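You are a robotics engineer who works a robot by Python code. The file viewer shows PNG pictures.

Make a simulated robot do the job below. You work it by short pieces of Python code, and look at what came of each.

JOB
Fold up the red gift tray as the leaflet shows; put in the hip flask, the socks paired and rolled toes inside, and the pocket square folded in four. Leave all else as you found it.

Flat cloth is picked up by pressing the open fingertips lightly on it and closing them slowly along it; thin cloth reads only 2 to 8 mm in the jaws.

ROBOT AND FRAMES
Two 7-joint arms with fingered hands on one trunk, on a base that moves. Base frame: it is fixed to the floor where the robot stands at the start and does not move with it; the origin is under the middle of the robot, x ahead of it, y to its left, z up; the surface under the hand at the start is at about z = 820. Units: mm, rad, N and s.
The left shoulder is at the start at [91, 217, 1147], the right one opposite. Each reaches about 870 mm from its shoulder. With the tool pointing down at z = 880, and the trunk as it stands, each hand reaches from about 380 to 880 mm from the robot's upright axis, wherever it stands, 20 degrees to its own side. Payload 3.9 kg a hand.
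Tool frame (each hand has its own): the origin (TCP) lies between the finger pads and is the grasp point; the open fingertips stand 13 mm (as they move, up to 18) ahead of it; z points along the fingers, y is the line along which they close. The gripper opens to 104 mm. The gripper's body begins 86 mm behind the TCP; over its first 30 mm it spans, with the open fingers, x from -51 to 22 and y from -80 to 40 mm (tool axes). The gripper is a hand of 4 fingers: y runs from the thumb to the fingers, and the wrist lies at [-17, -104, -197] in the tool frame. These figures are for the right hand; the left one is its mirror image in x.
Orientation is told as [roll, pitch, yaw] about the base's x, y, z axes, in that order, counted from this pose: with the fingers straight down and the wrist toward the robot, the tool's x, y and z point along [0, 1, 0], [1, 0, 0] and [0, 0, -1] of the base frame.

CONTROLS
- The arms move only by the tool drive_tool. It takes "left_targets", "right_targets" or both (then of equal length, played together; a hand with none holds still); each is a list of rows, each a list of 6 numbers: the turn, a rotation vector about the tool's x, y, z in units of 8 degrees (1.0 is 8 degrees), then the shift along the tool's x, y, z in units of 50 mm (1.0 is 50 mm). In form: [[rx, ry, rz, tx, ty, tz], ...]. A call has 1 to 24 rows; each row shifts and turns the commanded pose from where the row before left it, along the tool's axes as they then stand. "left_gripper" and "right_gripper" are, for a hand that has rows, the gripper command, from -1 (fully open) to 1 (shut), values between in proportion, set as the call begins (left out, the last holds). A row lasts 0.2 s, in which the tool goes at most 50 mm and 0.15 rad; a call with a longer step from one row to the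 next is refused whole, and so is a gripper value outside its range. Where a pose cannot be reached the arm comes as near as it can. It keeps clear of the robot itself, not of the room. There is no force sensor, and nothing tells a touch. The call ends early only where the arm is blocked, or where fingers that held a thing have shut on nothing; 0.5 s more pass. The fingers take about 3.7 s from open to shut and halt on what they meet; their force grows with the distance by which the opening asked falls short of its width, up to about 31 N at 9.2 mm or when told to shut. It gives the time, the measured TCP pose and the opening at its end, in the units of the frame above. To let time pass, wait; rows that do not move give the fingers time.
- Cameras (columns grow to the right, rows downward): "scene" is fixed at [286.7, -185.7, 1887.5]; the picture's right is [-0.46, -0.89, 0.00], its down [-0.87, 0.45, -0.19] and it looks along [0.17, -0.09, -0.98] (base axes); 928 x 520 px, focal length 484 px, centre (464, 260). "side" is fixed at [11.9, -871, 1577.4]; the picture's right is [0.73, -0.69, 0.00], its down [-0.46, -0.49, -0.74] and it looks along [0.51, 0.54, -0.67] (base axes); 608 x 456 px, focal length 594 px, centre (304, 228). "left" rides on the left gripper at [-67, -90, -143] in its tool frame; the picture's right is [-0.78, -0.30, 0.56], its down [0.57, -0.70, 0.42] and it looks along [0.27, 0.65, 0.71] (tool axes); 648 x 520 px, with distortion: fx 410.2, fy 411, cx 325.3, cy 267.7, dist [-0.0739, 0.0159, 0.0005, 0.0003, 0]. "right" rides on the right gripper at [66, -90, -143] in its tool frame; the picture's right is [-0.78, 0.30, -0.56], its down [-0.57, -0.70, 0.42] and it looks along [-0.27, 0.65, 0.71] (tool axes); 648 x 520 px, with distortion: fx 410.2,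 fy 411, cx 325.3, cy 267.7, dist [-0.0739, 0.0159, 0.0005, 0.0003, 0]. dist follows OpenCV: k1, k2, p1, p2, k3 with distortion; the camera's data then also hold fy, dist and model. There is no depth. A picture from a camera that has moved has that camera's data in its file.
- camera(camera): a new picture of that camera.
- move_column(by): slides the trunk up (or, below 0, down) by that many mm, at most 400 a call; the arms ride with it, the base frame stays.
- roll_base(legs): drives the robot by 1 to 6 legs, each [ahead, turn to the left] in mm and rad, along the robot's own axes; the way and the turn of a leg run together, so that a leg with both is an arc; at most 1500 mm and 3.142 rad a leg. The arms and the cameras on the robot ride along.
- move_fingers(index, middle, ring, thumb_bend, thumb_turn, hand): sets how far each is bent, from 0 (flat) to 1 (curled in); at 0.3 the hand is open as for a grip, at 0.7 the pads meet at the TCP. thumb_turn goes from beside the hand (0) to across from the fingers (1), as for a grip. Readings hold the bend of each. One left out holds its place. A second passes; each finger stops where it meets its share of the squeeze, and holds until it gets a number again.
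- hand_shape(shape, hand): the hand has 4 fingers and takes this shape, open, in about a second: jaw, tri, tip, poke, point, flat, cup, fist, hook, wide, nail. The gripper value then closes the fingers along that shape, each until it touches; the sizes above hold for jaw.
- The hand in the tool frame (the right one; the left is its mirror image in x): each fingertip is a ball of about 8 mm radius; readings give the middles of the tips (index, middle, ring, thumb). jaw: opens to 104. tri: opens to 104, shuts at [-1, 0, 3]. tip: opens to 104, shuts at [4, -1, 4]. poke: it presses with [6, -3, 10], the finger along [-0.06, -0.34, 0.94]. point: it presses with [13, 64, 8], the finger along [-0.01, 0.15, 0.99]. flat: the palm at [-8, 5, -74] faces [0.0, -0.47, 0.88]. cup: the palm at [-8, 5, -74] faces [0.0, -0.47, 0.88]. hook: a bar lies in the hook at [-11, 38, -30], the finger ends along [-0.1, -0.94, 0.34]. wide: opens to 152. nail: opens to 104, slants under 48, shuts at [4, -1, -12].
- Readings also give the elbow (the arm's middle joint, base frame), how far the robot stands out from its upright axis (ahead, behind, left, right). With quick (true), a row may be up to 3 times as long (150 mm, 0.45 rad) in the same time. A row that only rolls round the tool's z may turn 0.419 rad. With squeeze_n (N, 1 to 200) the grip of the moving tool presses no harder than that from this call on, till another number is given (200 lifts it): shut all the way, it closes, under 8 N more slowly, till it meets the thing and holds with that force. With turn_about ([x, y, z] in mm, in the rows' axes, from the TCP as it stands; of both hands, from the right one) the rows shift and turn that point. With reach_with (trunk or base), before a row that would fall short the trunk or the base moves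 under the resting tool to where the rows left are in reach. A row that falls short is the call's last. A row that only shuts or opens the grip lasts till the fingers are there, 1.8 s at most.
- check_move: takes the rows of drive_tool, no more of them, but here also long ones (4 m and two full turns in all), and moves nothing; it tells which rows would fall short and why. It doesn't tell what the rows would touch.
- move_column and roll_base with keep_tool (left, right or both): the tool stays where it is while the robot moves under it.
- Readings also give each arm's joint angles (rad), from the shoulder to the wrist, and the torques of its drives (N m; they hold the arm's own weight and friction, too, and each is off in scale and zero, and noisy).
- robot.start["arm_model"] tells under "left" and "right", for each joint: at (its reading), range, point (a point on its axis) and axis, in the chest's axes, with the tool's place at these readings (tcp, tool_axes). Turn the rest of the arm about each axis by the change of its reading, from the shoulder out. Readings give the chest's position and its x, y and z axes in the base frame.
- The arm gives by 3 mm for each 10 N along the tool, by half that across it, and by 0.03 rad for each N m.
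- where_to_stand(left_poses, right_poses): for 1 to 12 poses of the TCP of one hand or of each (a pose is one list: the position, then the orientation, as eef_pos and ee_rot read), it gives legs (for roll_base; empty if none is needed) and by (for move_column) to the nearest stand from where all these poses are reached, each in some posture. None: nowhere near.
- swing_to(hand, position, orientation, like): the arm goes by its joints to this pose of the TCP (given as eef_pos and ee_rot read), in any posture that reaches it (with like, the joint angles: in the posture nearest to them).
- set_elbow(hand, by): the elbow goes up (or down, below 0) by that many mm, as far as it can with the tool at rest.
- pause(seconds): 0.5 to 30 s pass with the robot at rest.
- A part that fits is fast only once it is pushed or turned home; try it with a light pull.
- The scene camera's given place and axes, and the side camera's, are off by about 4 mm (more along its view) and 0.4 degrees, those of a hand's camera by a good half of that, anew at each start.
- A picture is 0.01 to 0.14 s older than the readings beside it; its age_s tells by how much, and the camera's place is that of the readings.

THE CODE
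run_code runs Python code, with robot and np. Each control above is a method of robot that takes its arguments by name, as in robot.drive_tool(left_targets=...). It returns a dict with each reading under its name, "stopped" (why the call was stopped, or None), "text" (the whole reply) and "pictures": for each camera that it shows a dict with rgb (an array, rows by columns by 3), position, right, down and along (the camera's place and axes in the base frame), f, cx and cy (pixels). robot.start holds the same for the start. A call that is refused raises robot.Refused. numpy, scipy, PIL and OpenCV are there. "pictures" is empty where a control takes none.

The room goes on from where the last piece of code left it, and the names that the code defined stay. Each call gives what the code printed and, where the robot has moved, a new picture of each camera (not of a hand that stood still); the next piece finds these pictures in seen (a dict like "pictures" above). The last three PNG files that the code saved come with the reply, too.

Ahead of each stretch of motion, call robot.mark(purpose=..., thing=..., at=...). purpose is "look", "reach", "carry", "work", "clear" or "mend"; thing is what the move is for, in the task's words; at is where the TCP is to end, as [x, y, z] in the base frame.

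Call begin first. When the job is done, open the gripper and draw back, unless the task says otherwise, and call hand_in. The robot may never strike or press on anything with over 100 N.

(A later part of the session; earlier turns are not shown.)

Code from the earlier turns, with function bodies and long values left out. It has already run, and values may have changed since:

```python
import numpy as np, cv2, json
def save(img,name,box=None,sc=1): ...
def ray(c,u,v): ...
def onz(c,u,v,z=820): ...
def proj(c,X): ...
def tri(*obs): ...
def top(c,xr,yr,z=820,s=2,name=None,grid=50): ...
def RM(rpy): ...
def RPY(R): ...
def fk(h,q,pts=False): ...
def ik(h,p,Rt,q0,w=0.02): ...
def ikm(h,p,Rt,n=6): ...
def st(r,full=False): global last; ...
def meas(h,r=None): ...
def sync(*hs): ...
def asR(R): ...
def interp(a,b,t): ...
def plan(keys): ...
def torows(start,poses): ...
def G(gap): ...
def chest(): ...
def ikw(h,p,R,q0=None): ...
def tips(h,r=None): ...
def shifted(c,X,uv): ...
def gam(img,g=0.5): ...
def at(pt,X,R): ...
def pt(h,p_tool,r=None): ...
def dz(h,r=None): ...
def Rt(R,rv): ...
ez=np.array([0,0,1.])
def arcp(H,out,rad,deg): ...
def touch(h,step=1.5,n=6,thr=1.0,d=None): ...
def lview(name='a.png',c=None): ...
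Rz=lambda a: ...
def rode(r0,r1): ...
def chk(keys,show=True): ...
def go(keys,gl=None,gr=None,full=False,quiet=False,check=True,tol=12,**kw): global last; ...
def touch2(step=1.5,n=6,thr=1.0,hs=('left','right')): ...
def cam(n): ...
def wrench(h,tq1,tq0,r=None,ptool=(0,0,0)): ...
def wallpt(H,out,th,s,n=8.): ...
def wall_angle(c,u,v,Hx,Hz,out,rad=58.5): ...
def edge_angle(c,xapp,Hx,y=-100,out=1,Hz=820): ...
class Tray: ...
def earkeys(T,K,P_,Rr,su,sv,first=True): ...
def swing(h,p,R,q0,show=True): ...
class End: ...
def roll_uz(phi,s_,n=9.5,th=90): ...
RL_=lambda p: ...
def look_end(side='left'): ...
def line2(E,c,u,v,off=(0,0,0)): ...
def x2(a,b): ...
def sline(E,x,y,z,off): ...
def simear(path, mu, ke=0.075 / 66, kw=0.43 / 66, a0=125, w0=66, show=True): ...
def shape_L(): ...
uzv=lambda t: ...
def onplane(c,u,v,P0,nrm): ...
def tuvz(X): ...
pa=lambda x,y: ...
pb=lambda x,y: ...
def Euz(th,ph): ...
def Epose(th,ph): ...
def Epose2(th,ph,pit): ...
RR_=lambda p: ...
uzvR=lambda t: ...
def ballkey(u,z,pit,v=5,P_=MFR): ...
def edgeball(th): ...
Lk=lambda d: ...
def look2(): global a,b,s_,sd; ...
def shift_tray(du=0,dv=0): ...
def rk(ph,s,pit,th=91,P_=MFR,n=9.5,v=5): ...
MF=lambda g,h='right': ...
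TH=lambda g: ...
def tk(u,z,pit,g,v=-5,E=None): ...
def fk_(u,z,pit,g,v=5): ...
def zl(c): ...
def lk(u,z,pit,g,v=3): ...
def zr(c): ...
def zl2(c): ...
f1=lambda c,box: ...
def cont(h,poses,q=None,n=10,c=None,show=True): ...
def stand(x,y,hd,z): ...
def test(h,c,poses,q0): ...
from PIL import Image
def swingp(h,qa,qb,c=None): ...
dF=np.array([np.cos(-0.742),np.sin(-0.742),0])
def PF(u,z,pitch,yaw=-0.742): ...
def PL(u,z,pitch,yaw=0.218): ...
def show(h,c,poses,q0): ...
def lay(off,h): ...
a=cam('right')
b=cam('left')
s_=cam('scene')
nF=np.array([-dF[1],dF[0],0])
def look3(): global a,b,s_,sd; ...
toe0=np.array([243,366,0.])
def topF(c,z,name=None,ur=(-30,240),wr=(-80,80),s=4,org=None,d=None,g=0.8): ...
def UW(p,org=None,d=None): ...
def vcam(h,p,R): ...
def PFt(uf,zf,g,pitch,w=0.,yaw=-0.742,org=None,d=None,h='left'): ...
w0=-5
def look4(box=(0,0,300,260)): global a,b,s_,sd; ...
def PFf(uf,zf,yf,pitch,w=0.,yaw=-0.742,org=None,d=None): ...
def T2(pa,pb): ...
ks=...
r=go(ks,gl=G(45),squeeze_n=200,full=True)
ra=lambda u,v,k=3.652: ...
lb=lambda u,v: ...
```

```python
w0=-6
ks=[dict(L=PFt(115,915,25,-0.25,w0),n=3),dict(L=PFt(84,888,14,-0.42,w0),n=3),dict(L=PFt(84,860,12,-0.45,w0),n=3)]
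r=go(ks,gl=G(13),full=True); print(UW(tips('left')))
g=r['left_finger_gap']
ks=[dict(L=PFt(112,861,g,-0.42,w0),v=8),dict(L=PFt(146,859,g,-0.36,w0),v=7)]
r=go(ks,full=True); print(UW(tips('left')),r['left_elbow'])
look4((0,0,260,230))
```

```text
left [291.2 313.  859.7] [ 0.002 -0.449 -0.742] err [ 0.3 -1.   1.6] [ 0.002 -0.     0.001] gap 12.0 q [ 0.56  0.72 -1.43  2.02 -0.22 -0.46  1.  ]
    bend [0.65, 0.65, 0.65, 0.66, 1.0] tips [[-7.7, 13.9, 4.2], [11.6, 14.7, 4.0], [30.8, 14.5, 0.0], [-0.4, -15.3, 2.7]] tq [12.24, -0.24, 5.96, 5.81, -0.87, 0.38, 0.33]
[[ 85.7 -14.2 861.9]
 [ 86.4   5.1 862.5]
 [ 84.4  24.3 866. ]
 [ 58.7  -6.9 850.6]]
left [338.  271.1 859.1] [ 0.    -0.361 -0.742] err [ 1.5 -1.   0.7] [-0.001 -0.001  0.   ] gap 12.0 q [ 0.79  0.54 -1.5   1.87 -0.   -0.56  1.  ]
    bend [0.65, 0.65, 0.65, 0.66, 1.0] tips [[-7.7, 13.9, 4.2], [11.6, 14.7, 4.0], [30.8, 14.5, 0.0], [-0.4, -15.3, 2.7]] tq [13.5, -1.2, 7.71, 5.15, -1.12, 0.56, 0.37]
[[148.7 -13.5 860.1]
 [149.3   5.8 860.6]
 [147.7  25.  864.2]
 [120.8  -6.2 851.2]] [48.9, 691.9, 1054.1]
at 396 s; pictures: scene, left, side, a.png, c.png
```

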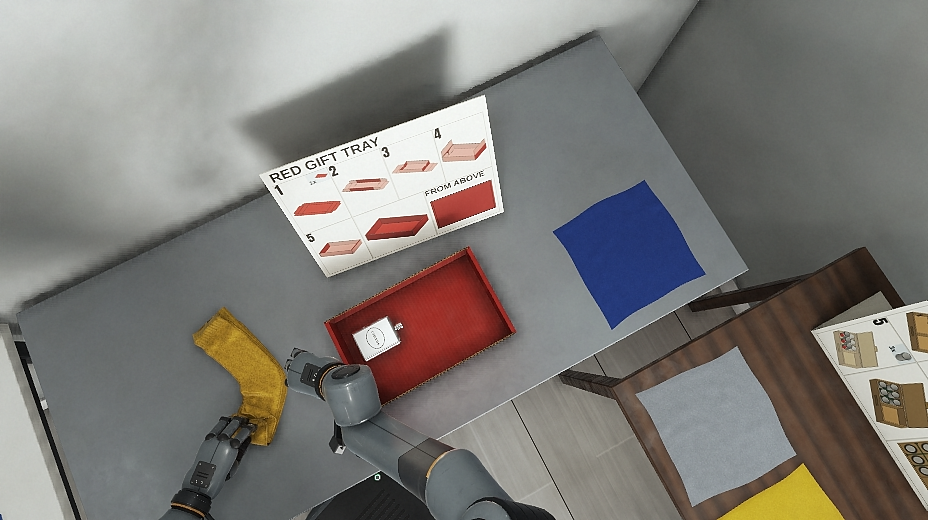

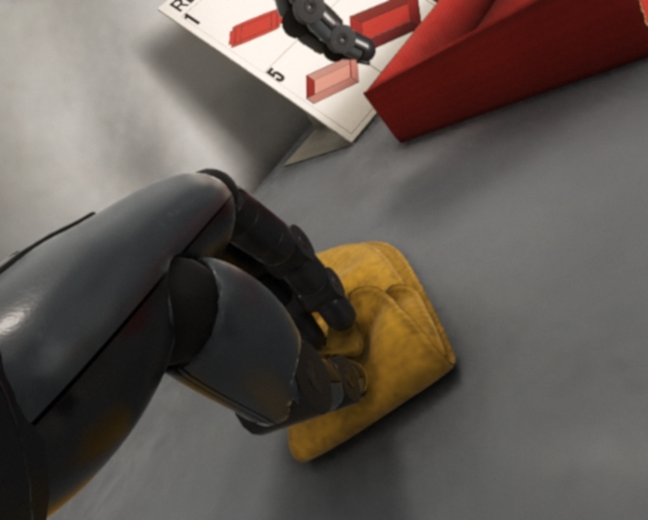

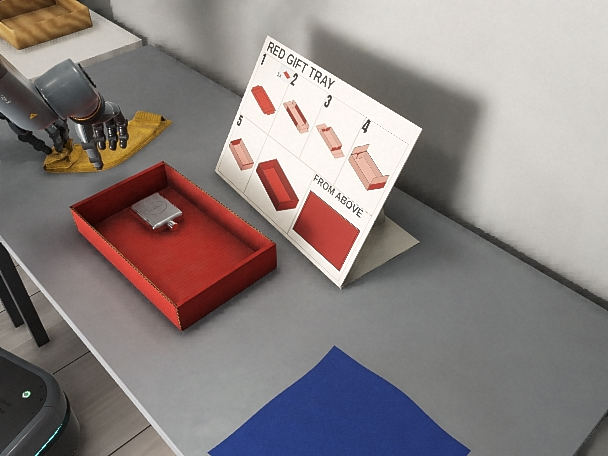

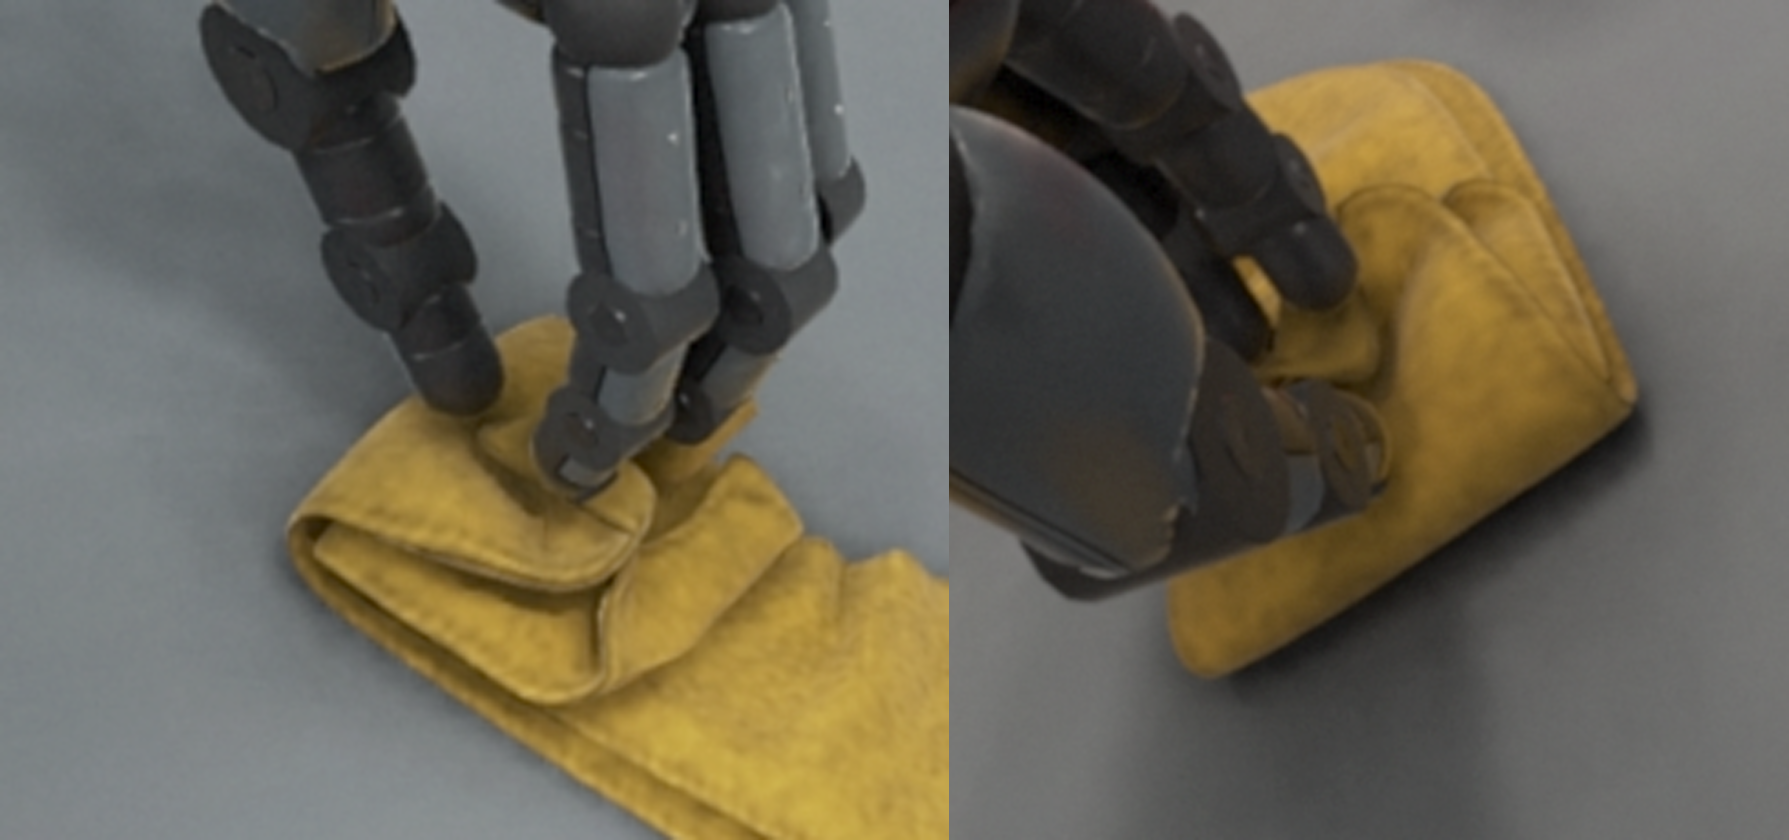

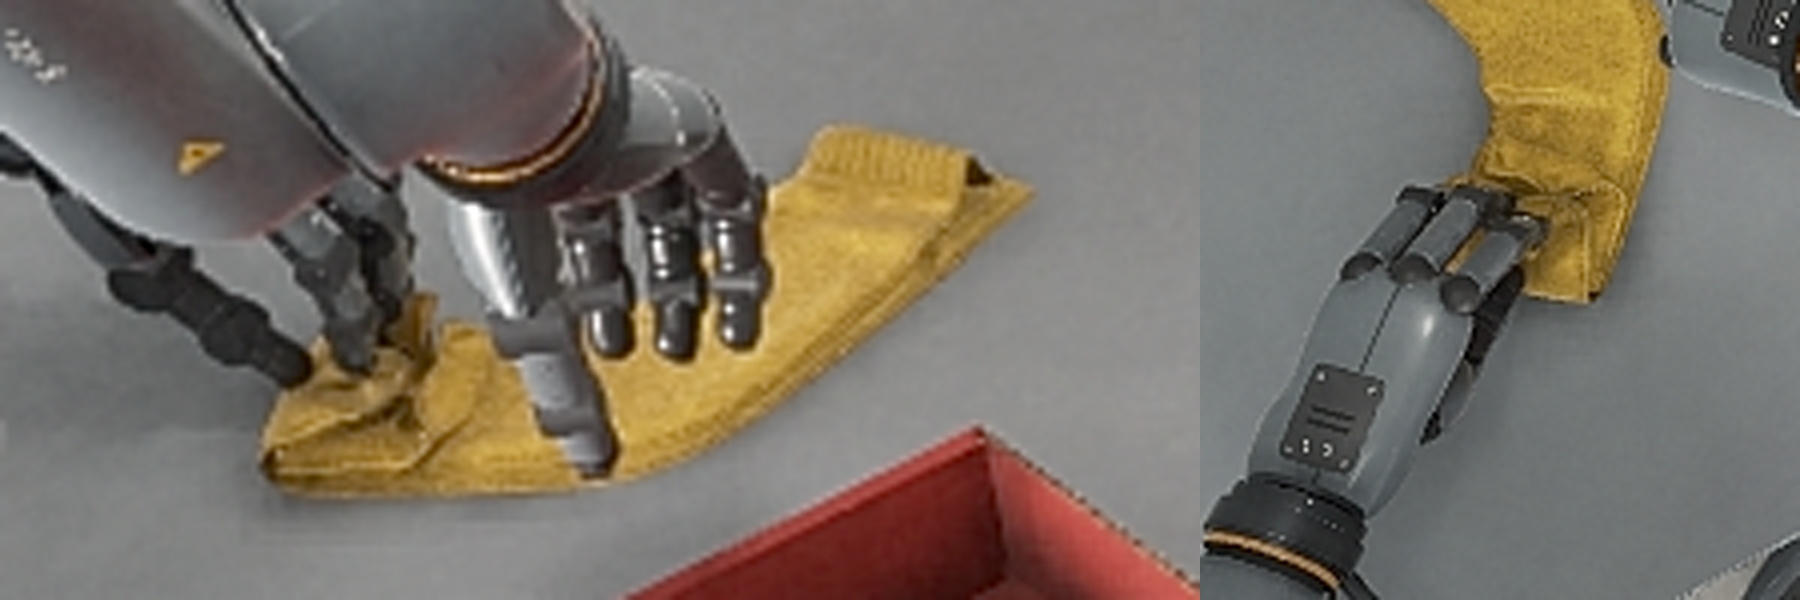

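```python
def PTt(ut,zt,g,pitch,w=0.,yaw=-0.742,org=None,d=None):
    org=toe0 if org is None else org; d=dF if d is None else d; n=np.array([-d[1],d[0],0])
    return at((0,-9-g/2,3.0),org*[1,1,0]+ut*d+w*n+zt*ez,RM([0,pitch,yaw]))
r=go([dict(L=PTt(119,845,12,-0.34,w0),n=2)],full=True); print(UW(tips('left')))
r=touch('left',step=1.5,n=5,thr=0.9); print(UW(tips('left')))
look4((0,0,260,230))
```

```text
left [337.5 271.6 854.4] [-0.002 -0.341 -0.742] err [ 1.2 -0.7  1.6] [-0.002  0.001 -0.001] gap 12.0 q [ 0.8   0.53 -1.51  1.86  0.02 -0.57  0.99]
    bend [0.65, 0.65, 0.65, 0.66, 1.0] tips [[-7.7, 13.9, 4.2], [11.6, 14.7, 4.0], [30.8, 14.5, 0.0], [-0.4, -15.3, 2.7]] tq [14.12, -0.32, 7.04, 5.23, -0.92, 0.37, 0.29]
[[148.  -13.4 855.1]
 [148.6   5.9 855.5]
 [147.1  25.1 859.2]
 [120.   -6.1 846.7]]
0 cmd [336.3 272.3 851.3] meas [337.3 271.7 852.5] err -0.4 df 0.0 F (array([-3.5,  3.3,  2.4]), 0.6)
1 cmd [336.3 272.3 849.8] meas [337.5 271.6 851.6] err 0.2 df 0.0 F (array([-3.1,  3. ,  2.2]), 0.94)
2 cmd [336.3 272.3 848.3] meas [336.6 272.  850. ] err 0.1 df 0.0 F (array([ 0.6, -0.2, -0.7]), 0.83)
3 cmd [336.3 272.3 846.8] meas [336.7 271.9 848.6] err 0.2 df 0.0 F (array([-2.7,  3. ,  2.3]), 0.81)
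4 cmd [336.3 272.3 845.3] meas [337.  272.  847.2] err 0.3 df 0.0 F (array([-2.2,  2.5,  2.2]), 0.92)
[[147.3 -13.5 847.9]
 [148.    5.8 848.3]
 [146.5  25.1 852. ]
 [119.3  -6.2 839.5]]
at 400 s; pictures: scene, left, side, a.png, c.png
```

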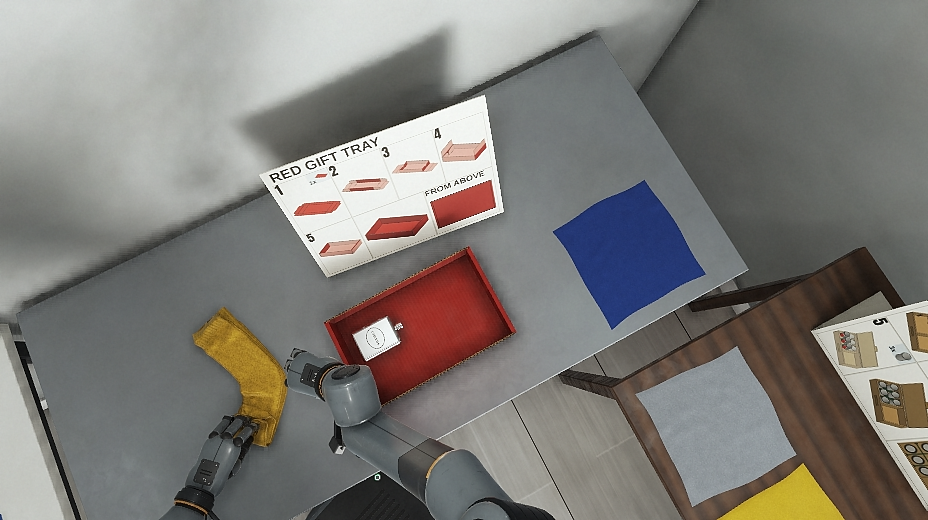

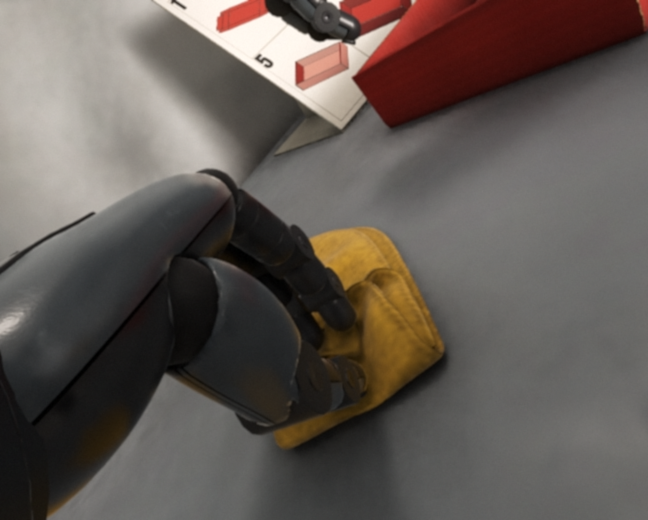

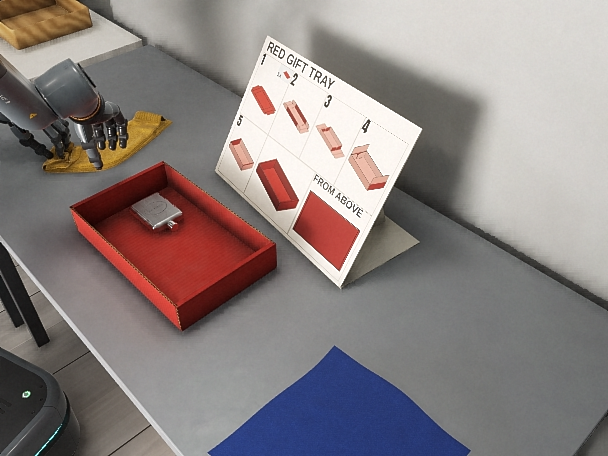

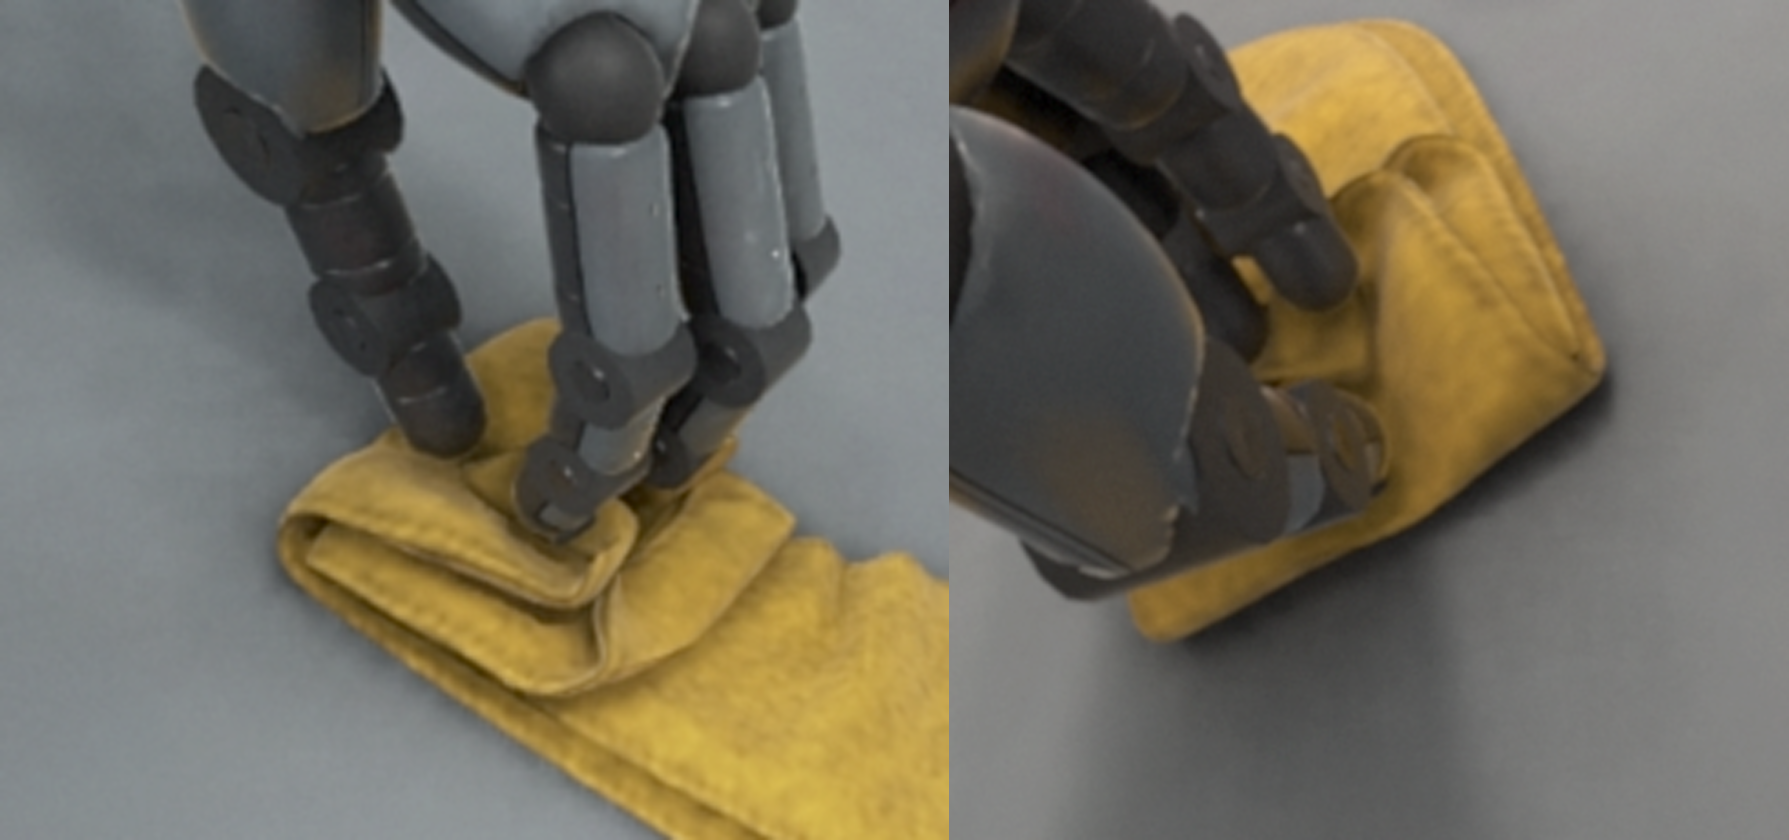

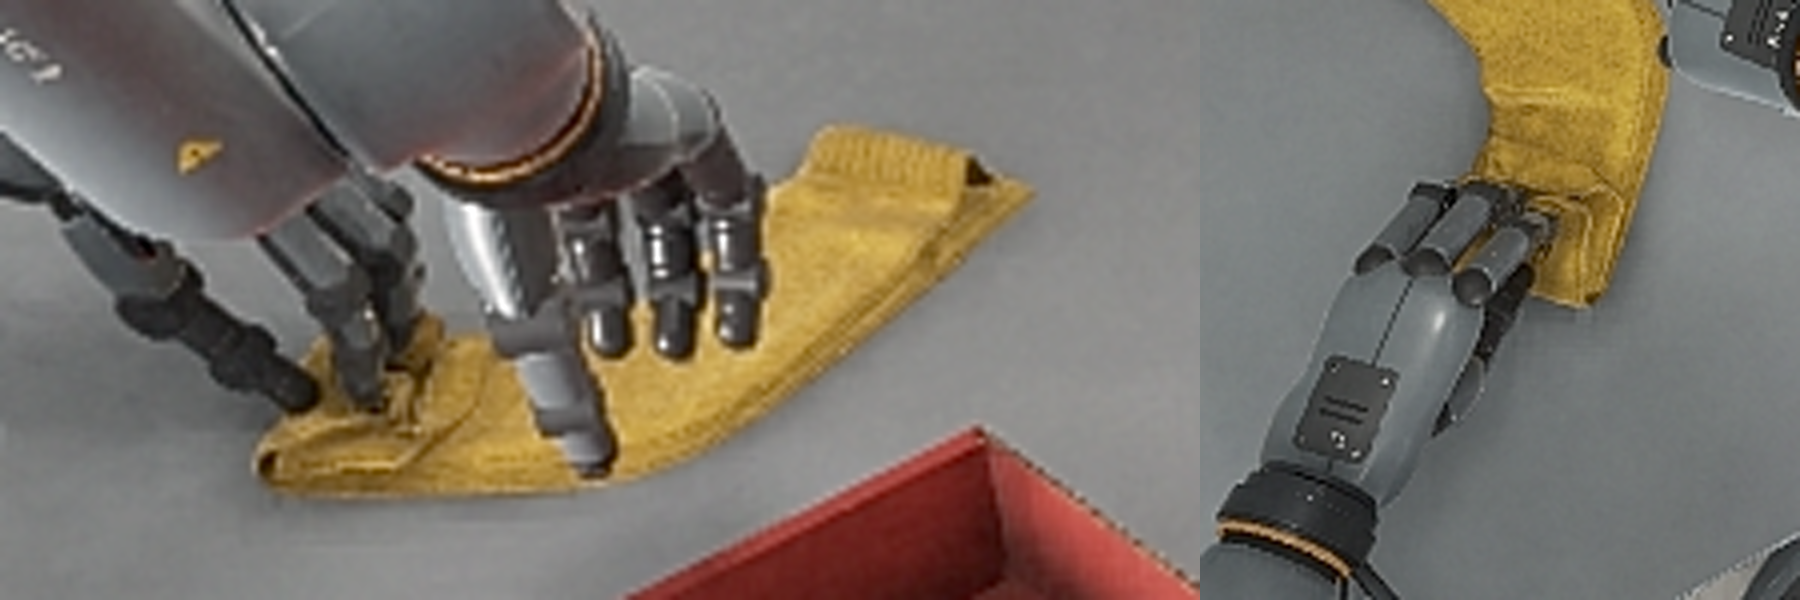

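```python
def pit(dz_,g): return -float(np.arcsin((dz_+1.2)/(16+g)))
ks=[dict(L=PTt(118.5,836,17,pit(8,17),w0),n=1),dict(L=PTt(118.5,836,34,pit(7.5,34),w0),n=3),dict(L=PTt(118.5,836,55,pit(7,55),w0),n=4)]
r=go(ks,gl=G(55),full=True); print(UW(tips('left')))
look4((0,0,260,230))
```

```text
left [353.5 256.3 845.3] [-0.002 -0.118 -0.745] err [ 0.7 -0.9  2.1] [-0.003 -0.    -0.003] gap 54.8 q [ 1.07  0.41 -1.6   1.77  0.42 -0.71  0.93]
    bend [0.49, 0.49, 0.49, 0.49, 1.0] tips [[-9.0, 34.8, 4.4], [10.7, 35.5, 3.1], [33.6, 35.5, 1.1], [1.2, -36.9, 3.5]] tq [15.17, 0.5, 8.51, 3.59, -1.2, 0.4, 0.36]
[[190.6 -15.3 845. ]
 [191.2   4.4 846.4]
 [191.1  27.3 848.3]
 [119.4  -4.9 837.5]]
at 402 s; pictures: scene, left, side, a.png, c.png
```

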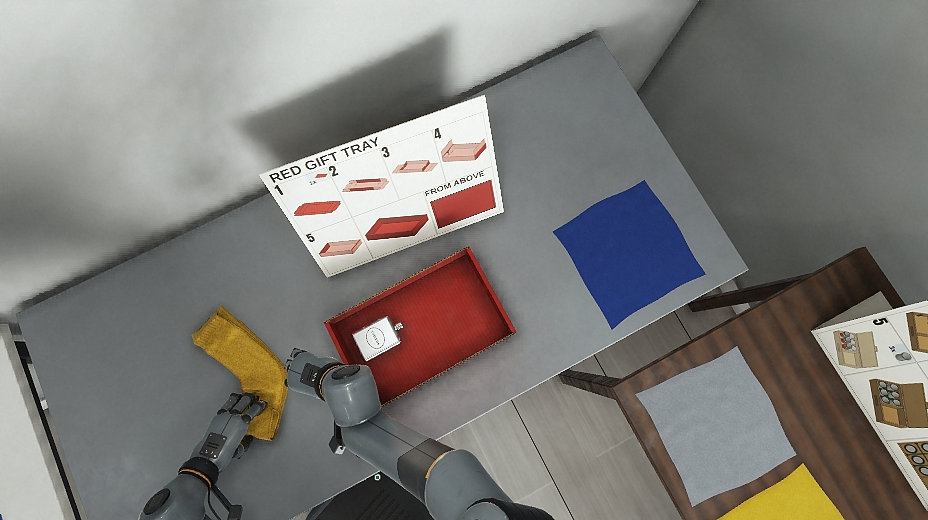

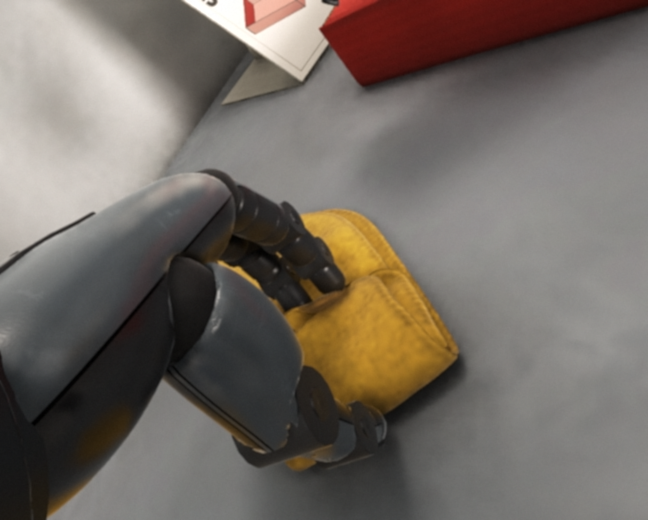

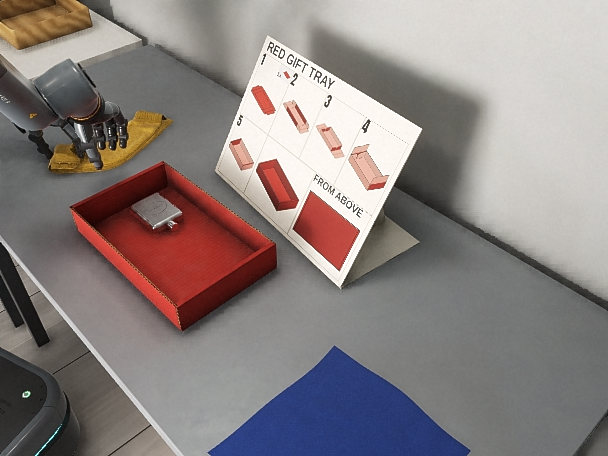

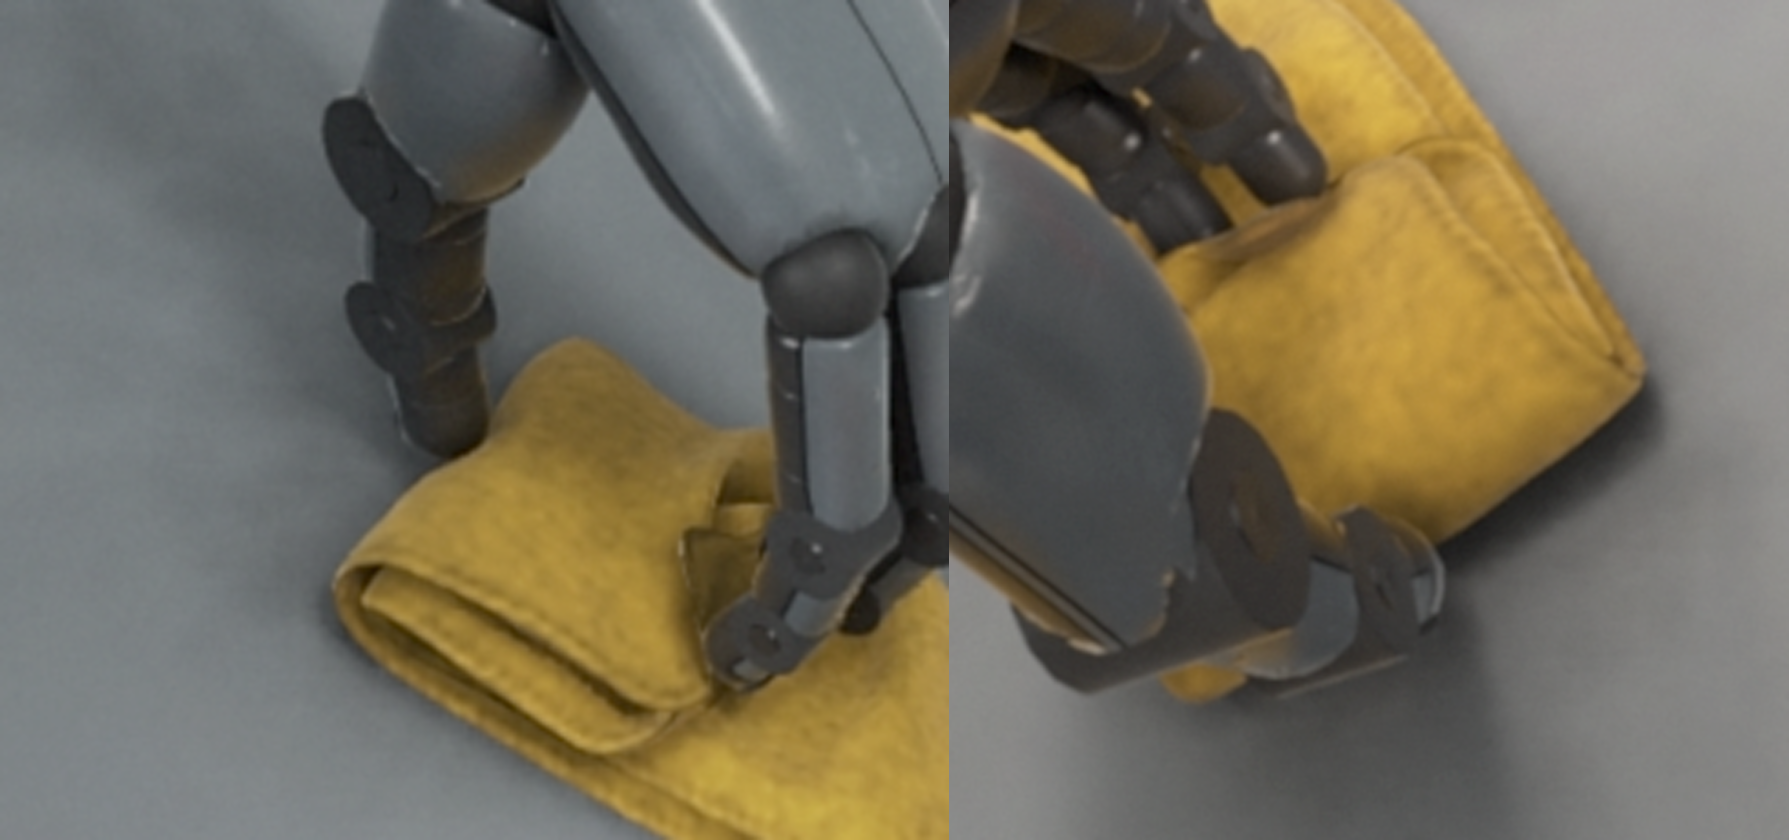

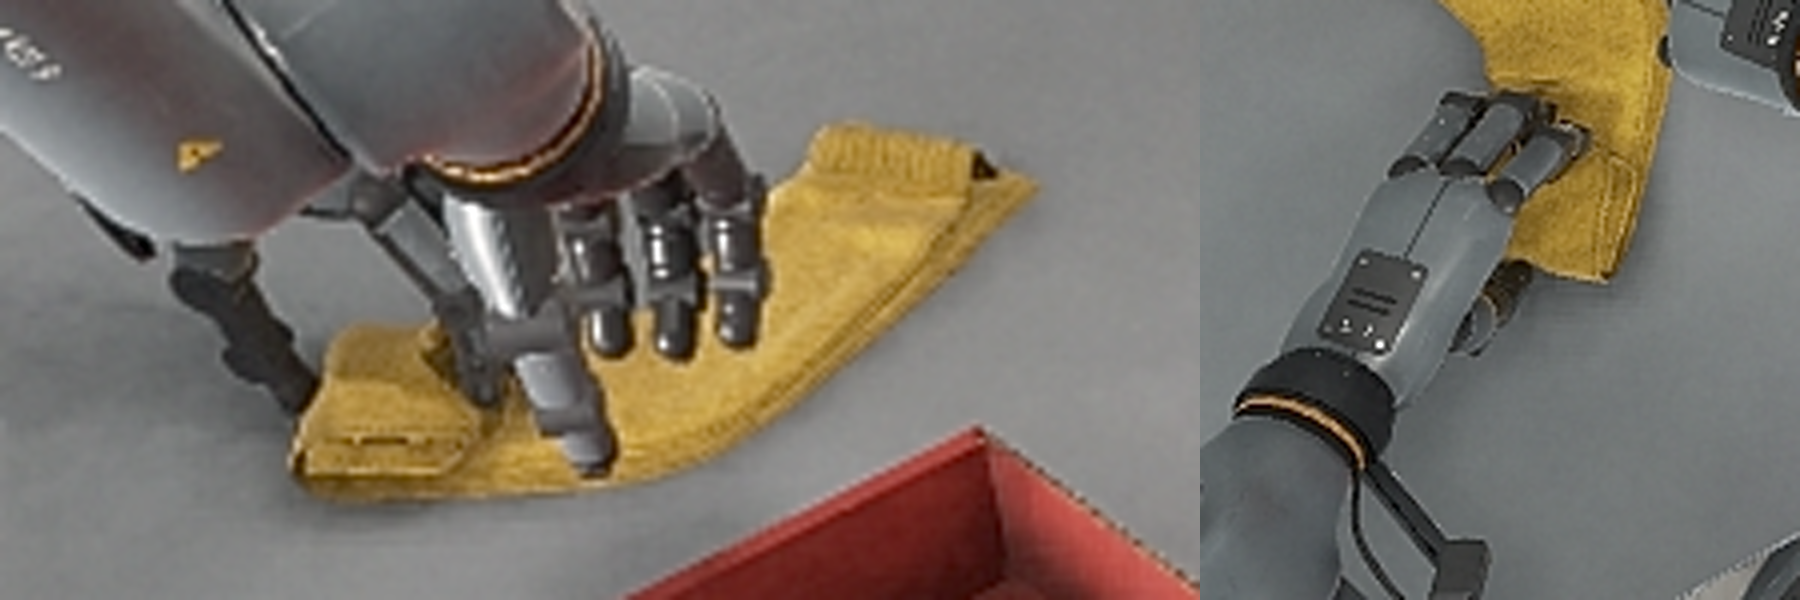

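```python
def tops3(ur=(80,280),z=830):
    Image.fromarray(np.hstack([topF(b,z,ur=ur),topF(s_,z+4,org=toe0+[14,3,0],ur=ur),topF(a,z+1,org=toe0+dF+6*nF,ur=ur)])).save('b.png')
tops3()
```

```text
at 402 s; pictures: b.png
```

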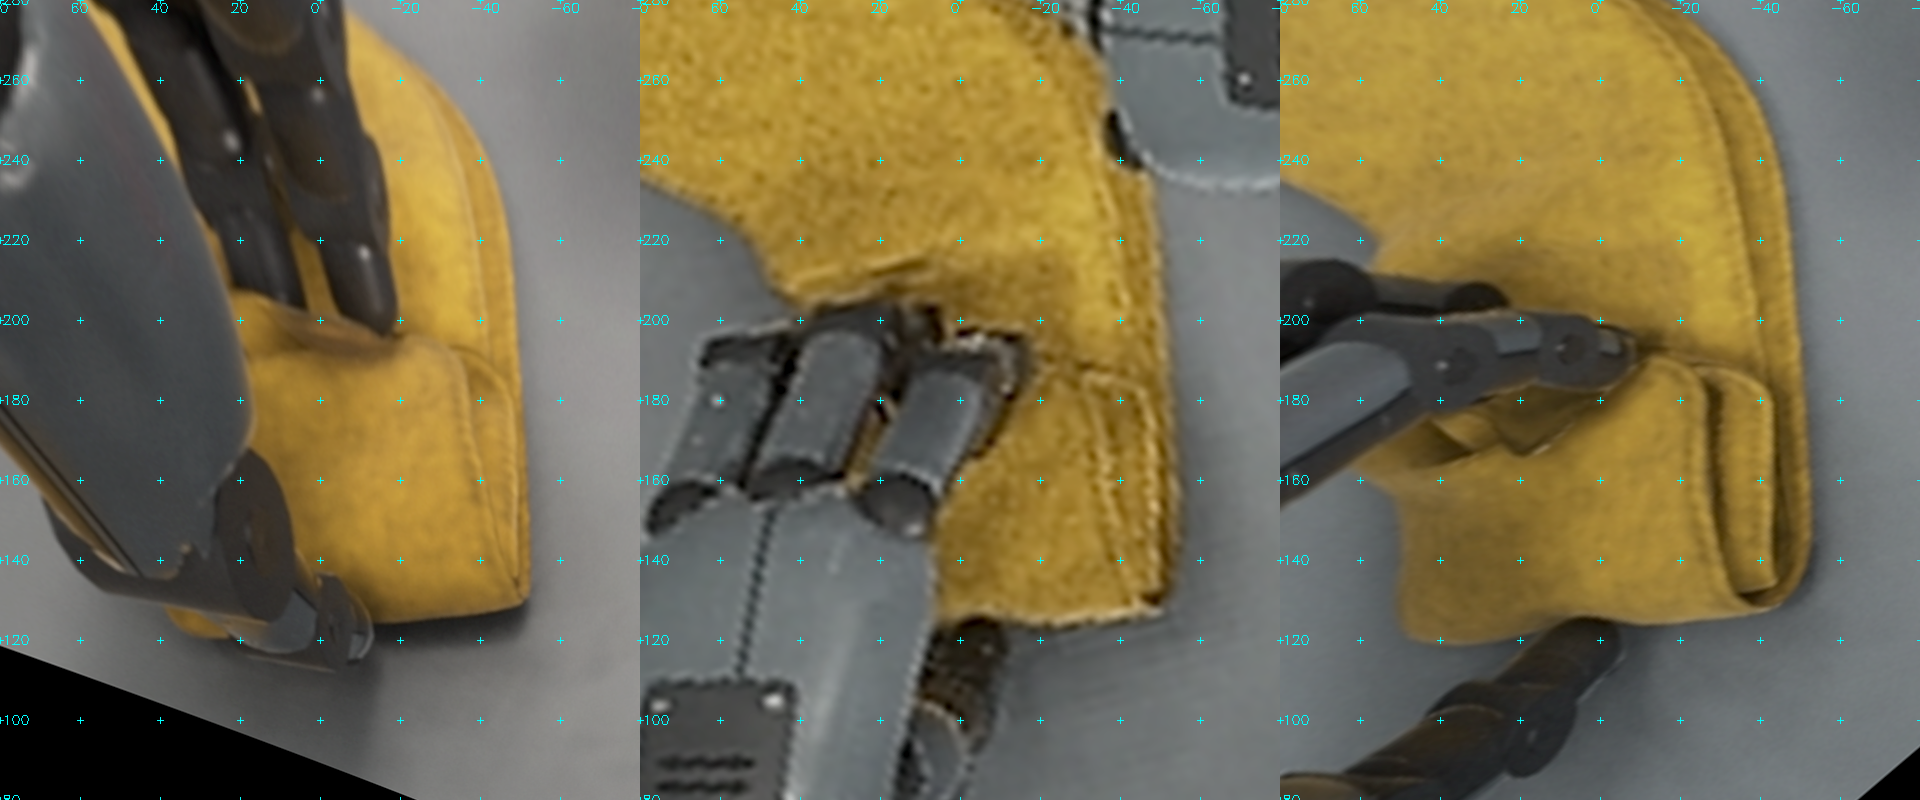

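```python
w0=-9
ks=[dict(L=PTt(117,835,66,pit(10,66),w0),n=2),dict(L=PTt(117,833,76,pit(9,76),w0),n=2),dict(L=PTt(117,830.5,76,pit(5,76),w0),n=2)]
r=go(ks,gl=G(76),full=True); print(UW(tips('left')))
look4((0,0,260,230)); tops3()
```

```text
left [358.2 247.7 838. ] [-0.003 -0.074 -0.742] err [ 0.6 -1.   1.3] [-0.007 -0.003 -0.   ] gap 75.4 q [ 1.1   0.35 -1.61  1.72  0.49 -0.73  0.91]
    bend [0.41, 0.41, 0.41, 0.41, 0.99] tips [[-10.6, 45.6, 4.4], [11.2, 46.3, 4.0], [33.5, 45.9, 0.6], [-1.2, -46.7, 2.8]] tq [15.42, -0.29, 8.39, 3.1, -1.22, 0.46, 0.37]
[[210.7 -20.  837. ]
 [211.3   1.8 837.4]
 [210.7  24.1 840.7]
 [118.5 -10.6 831.8]]
at 404 s; pictures: scene, left, side, a.png, c.png, b.png
```

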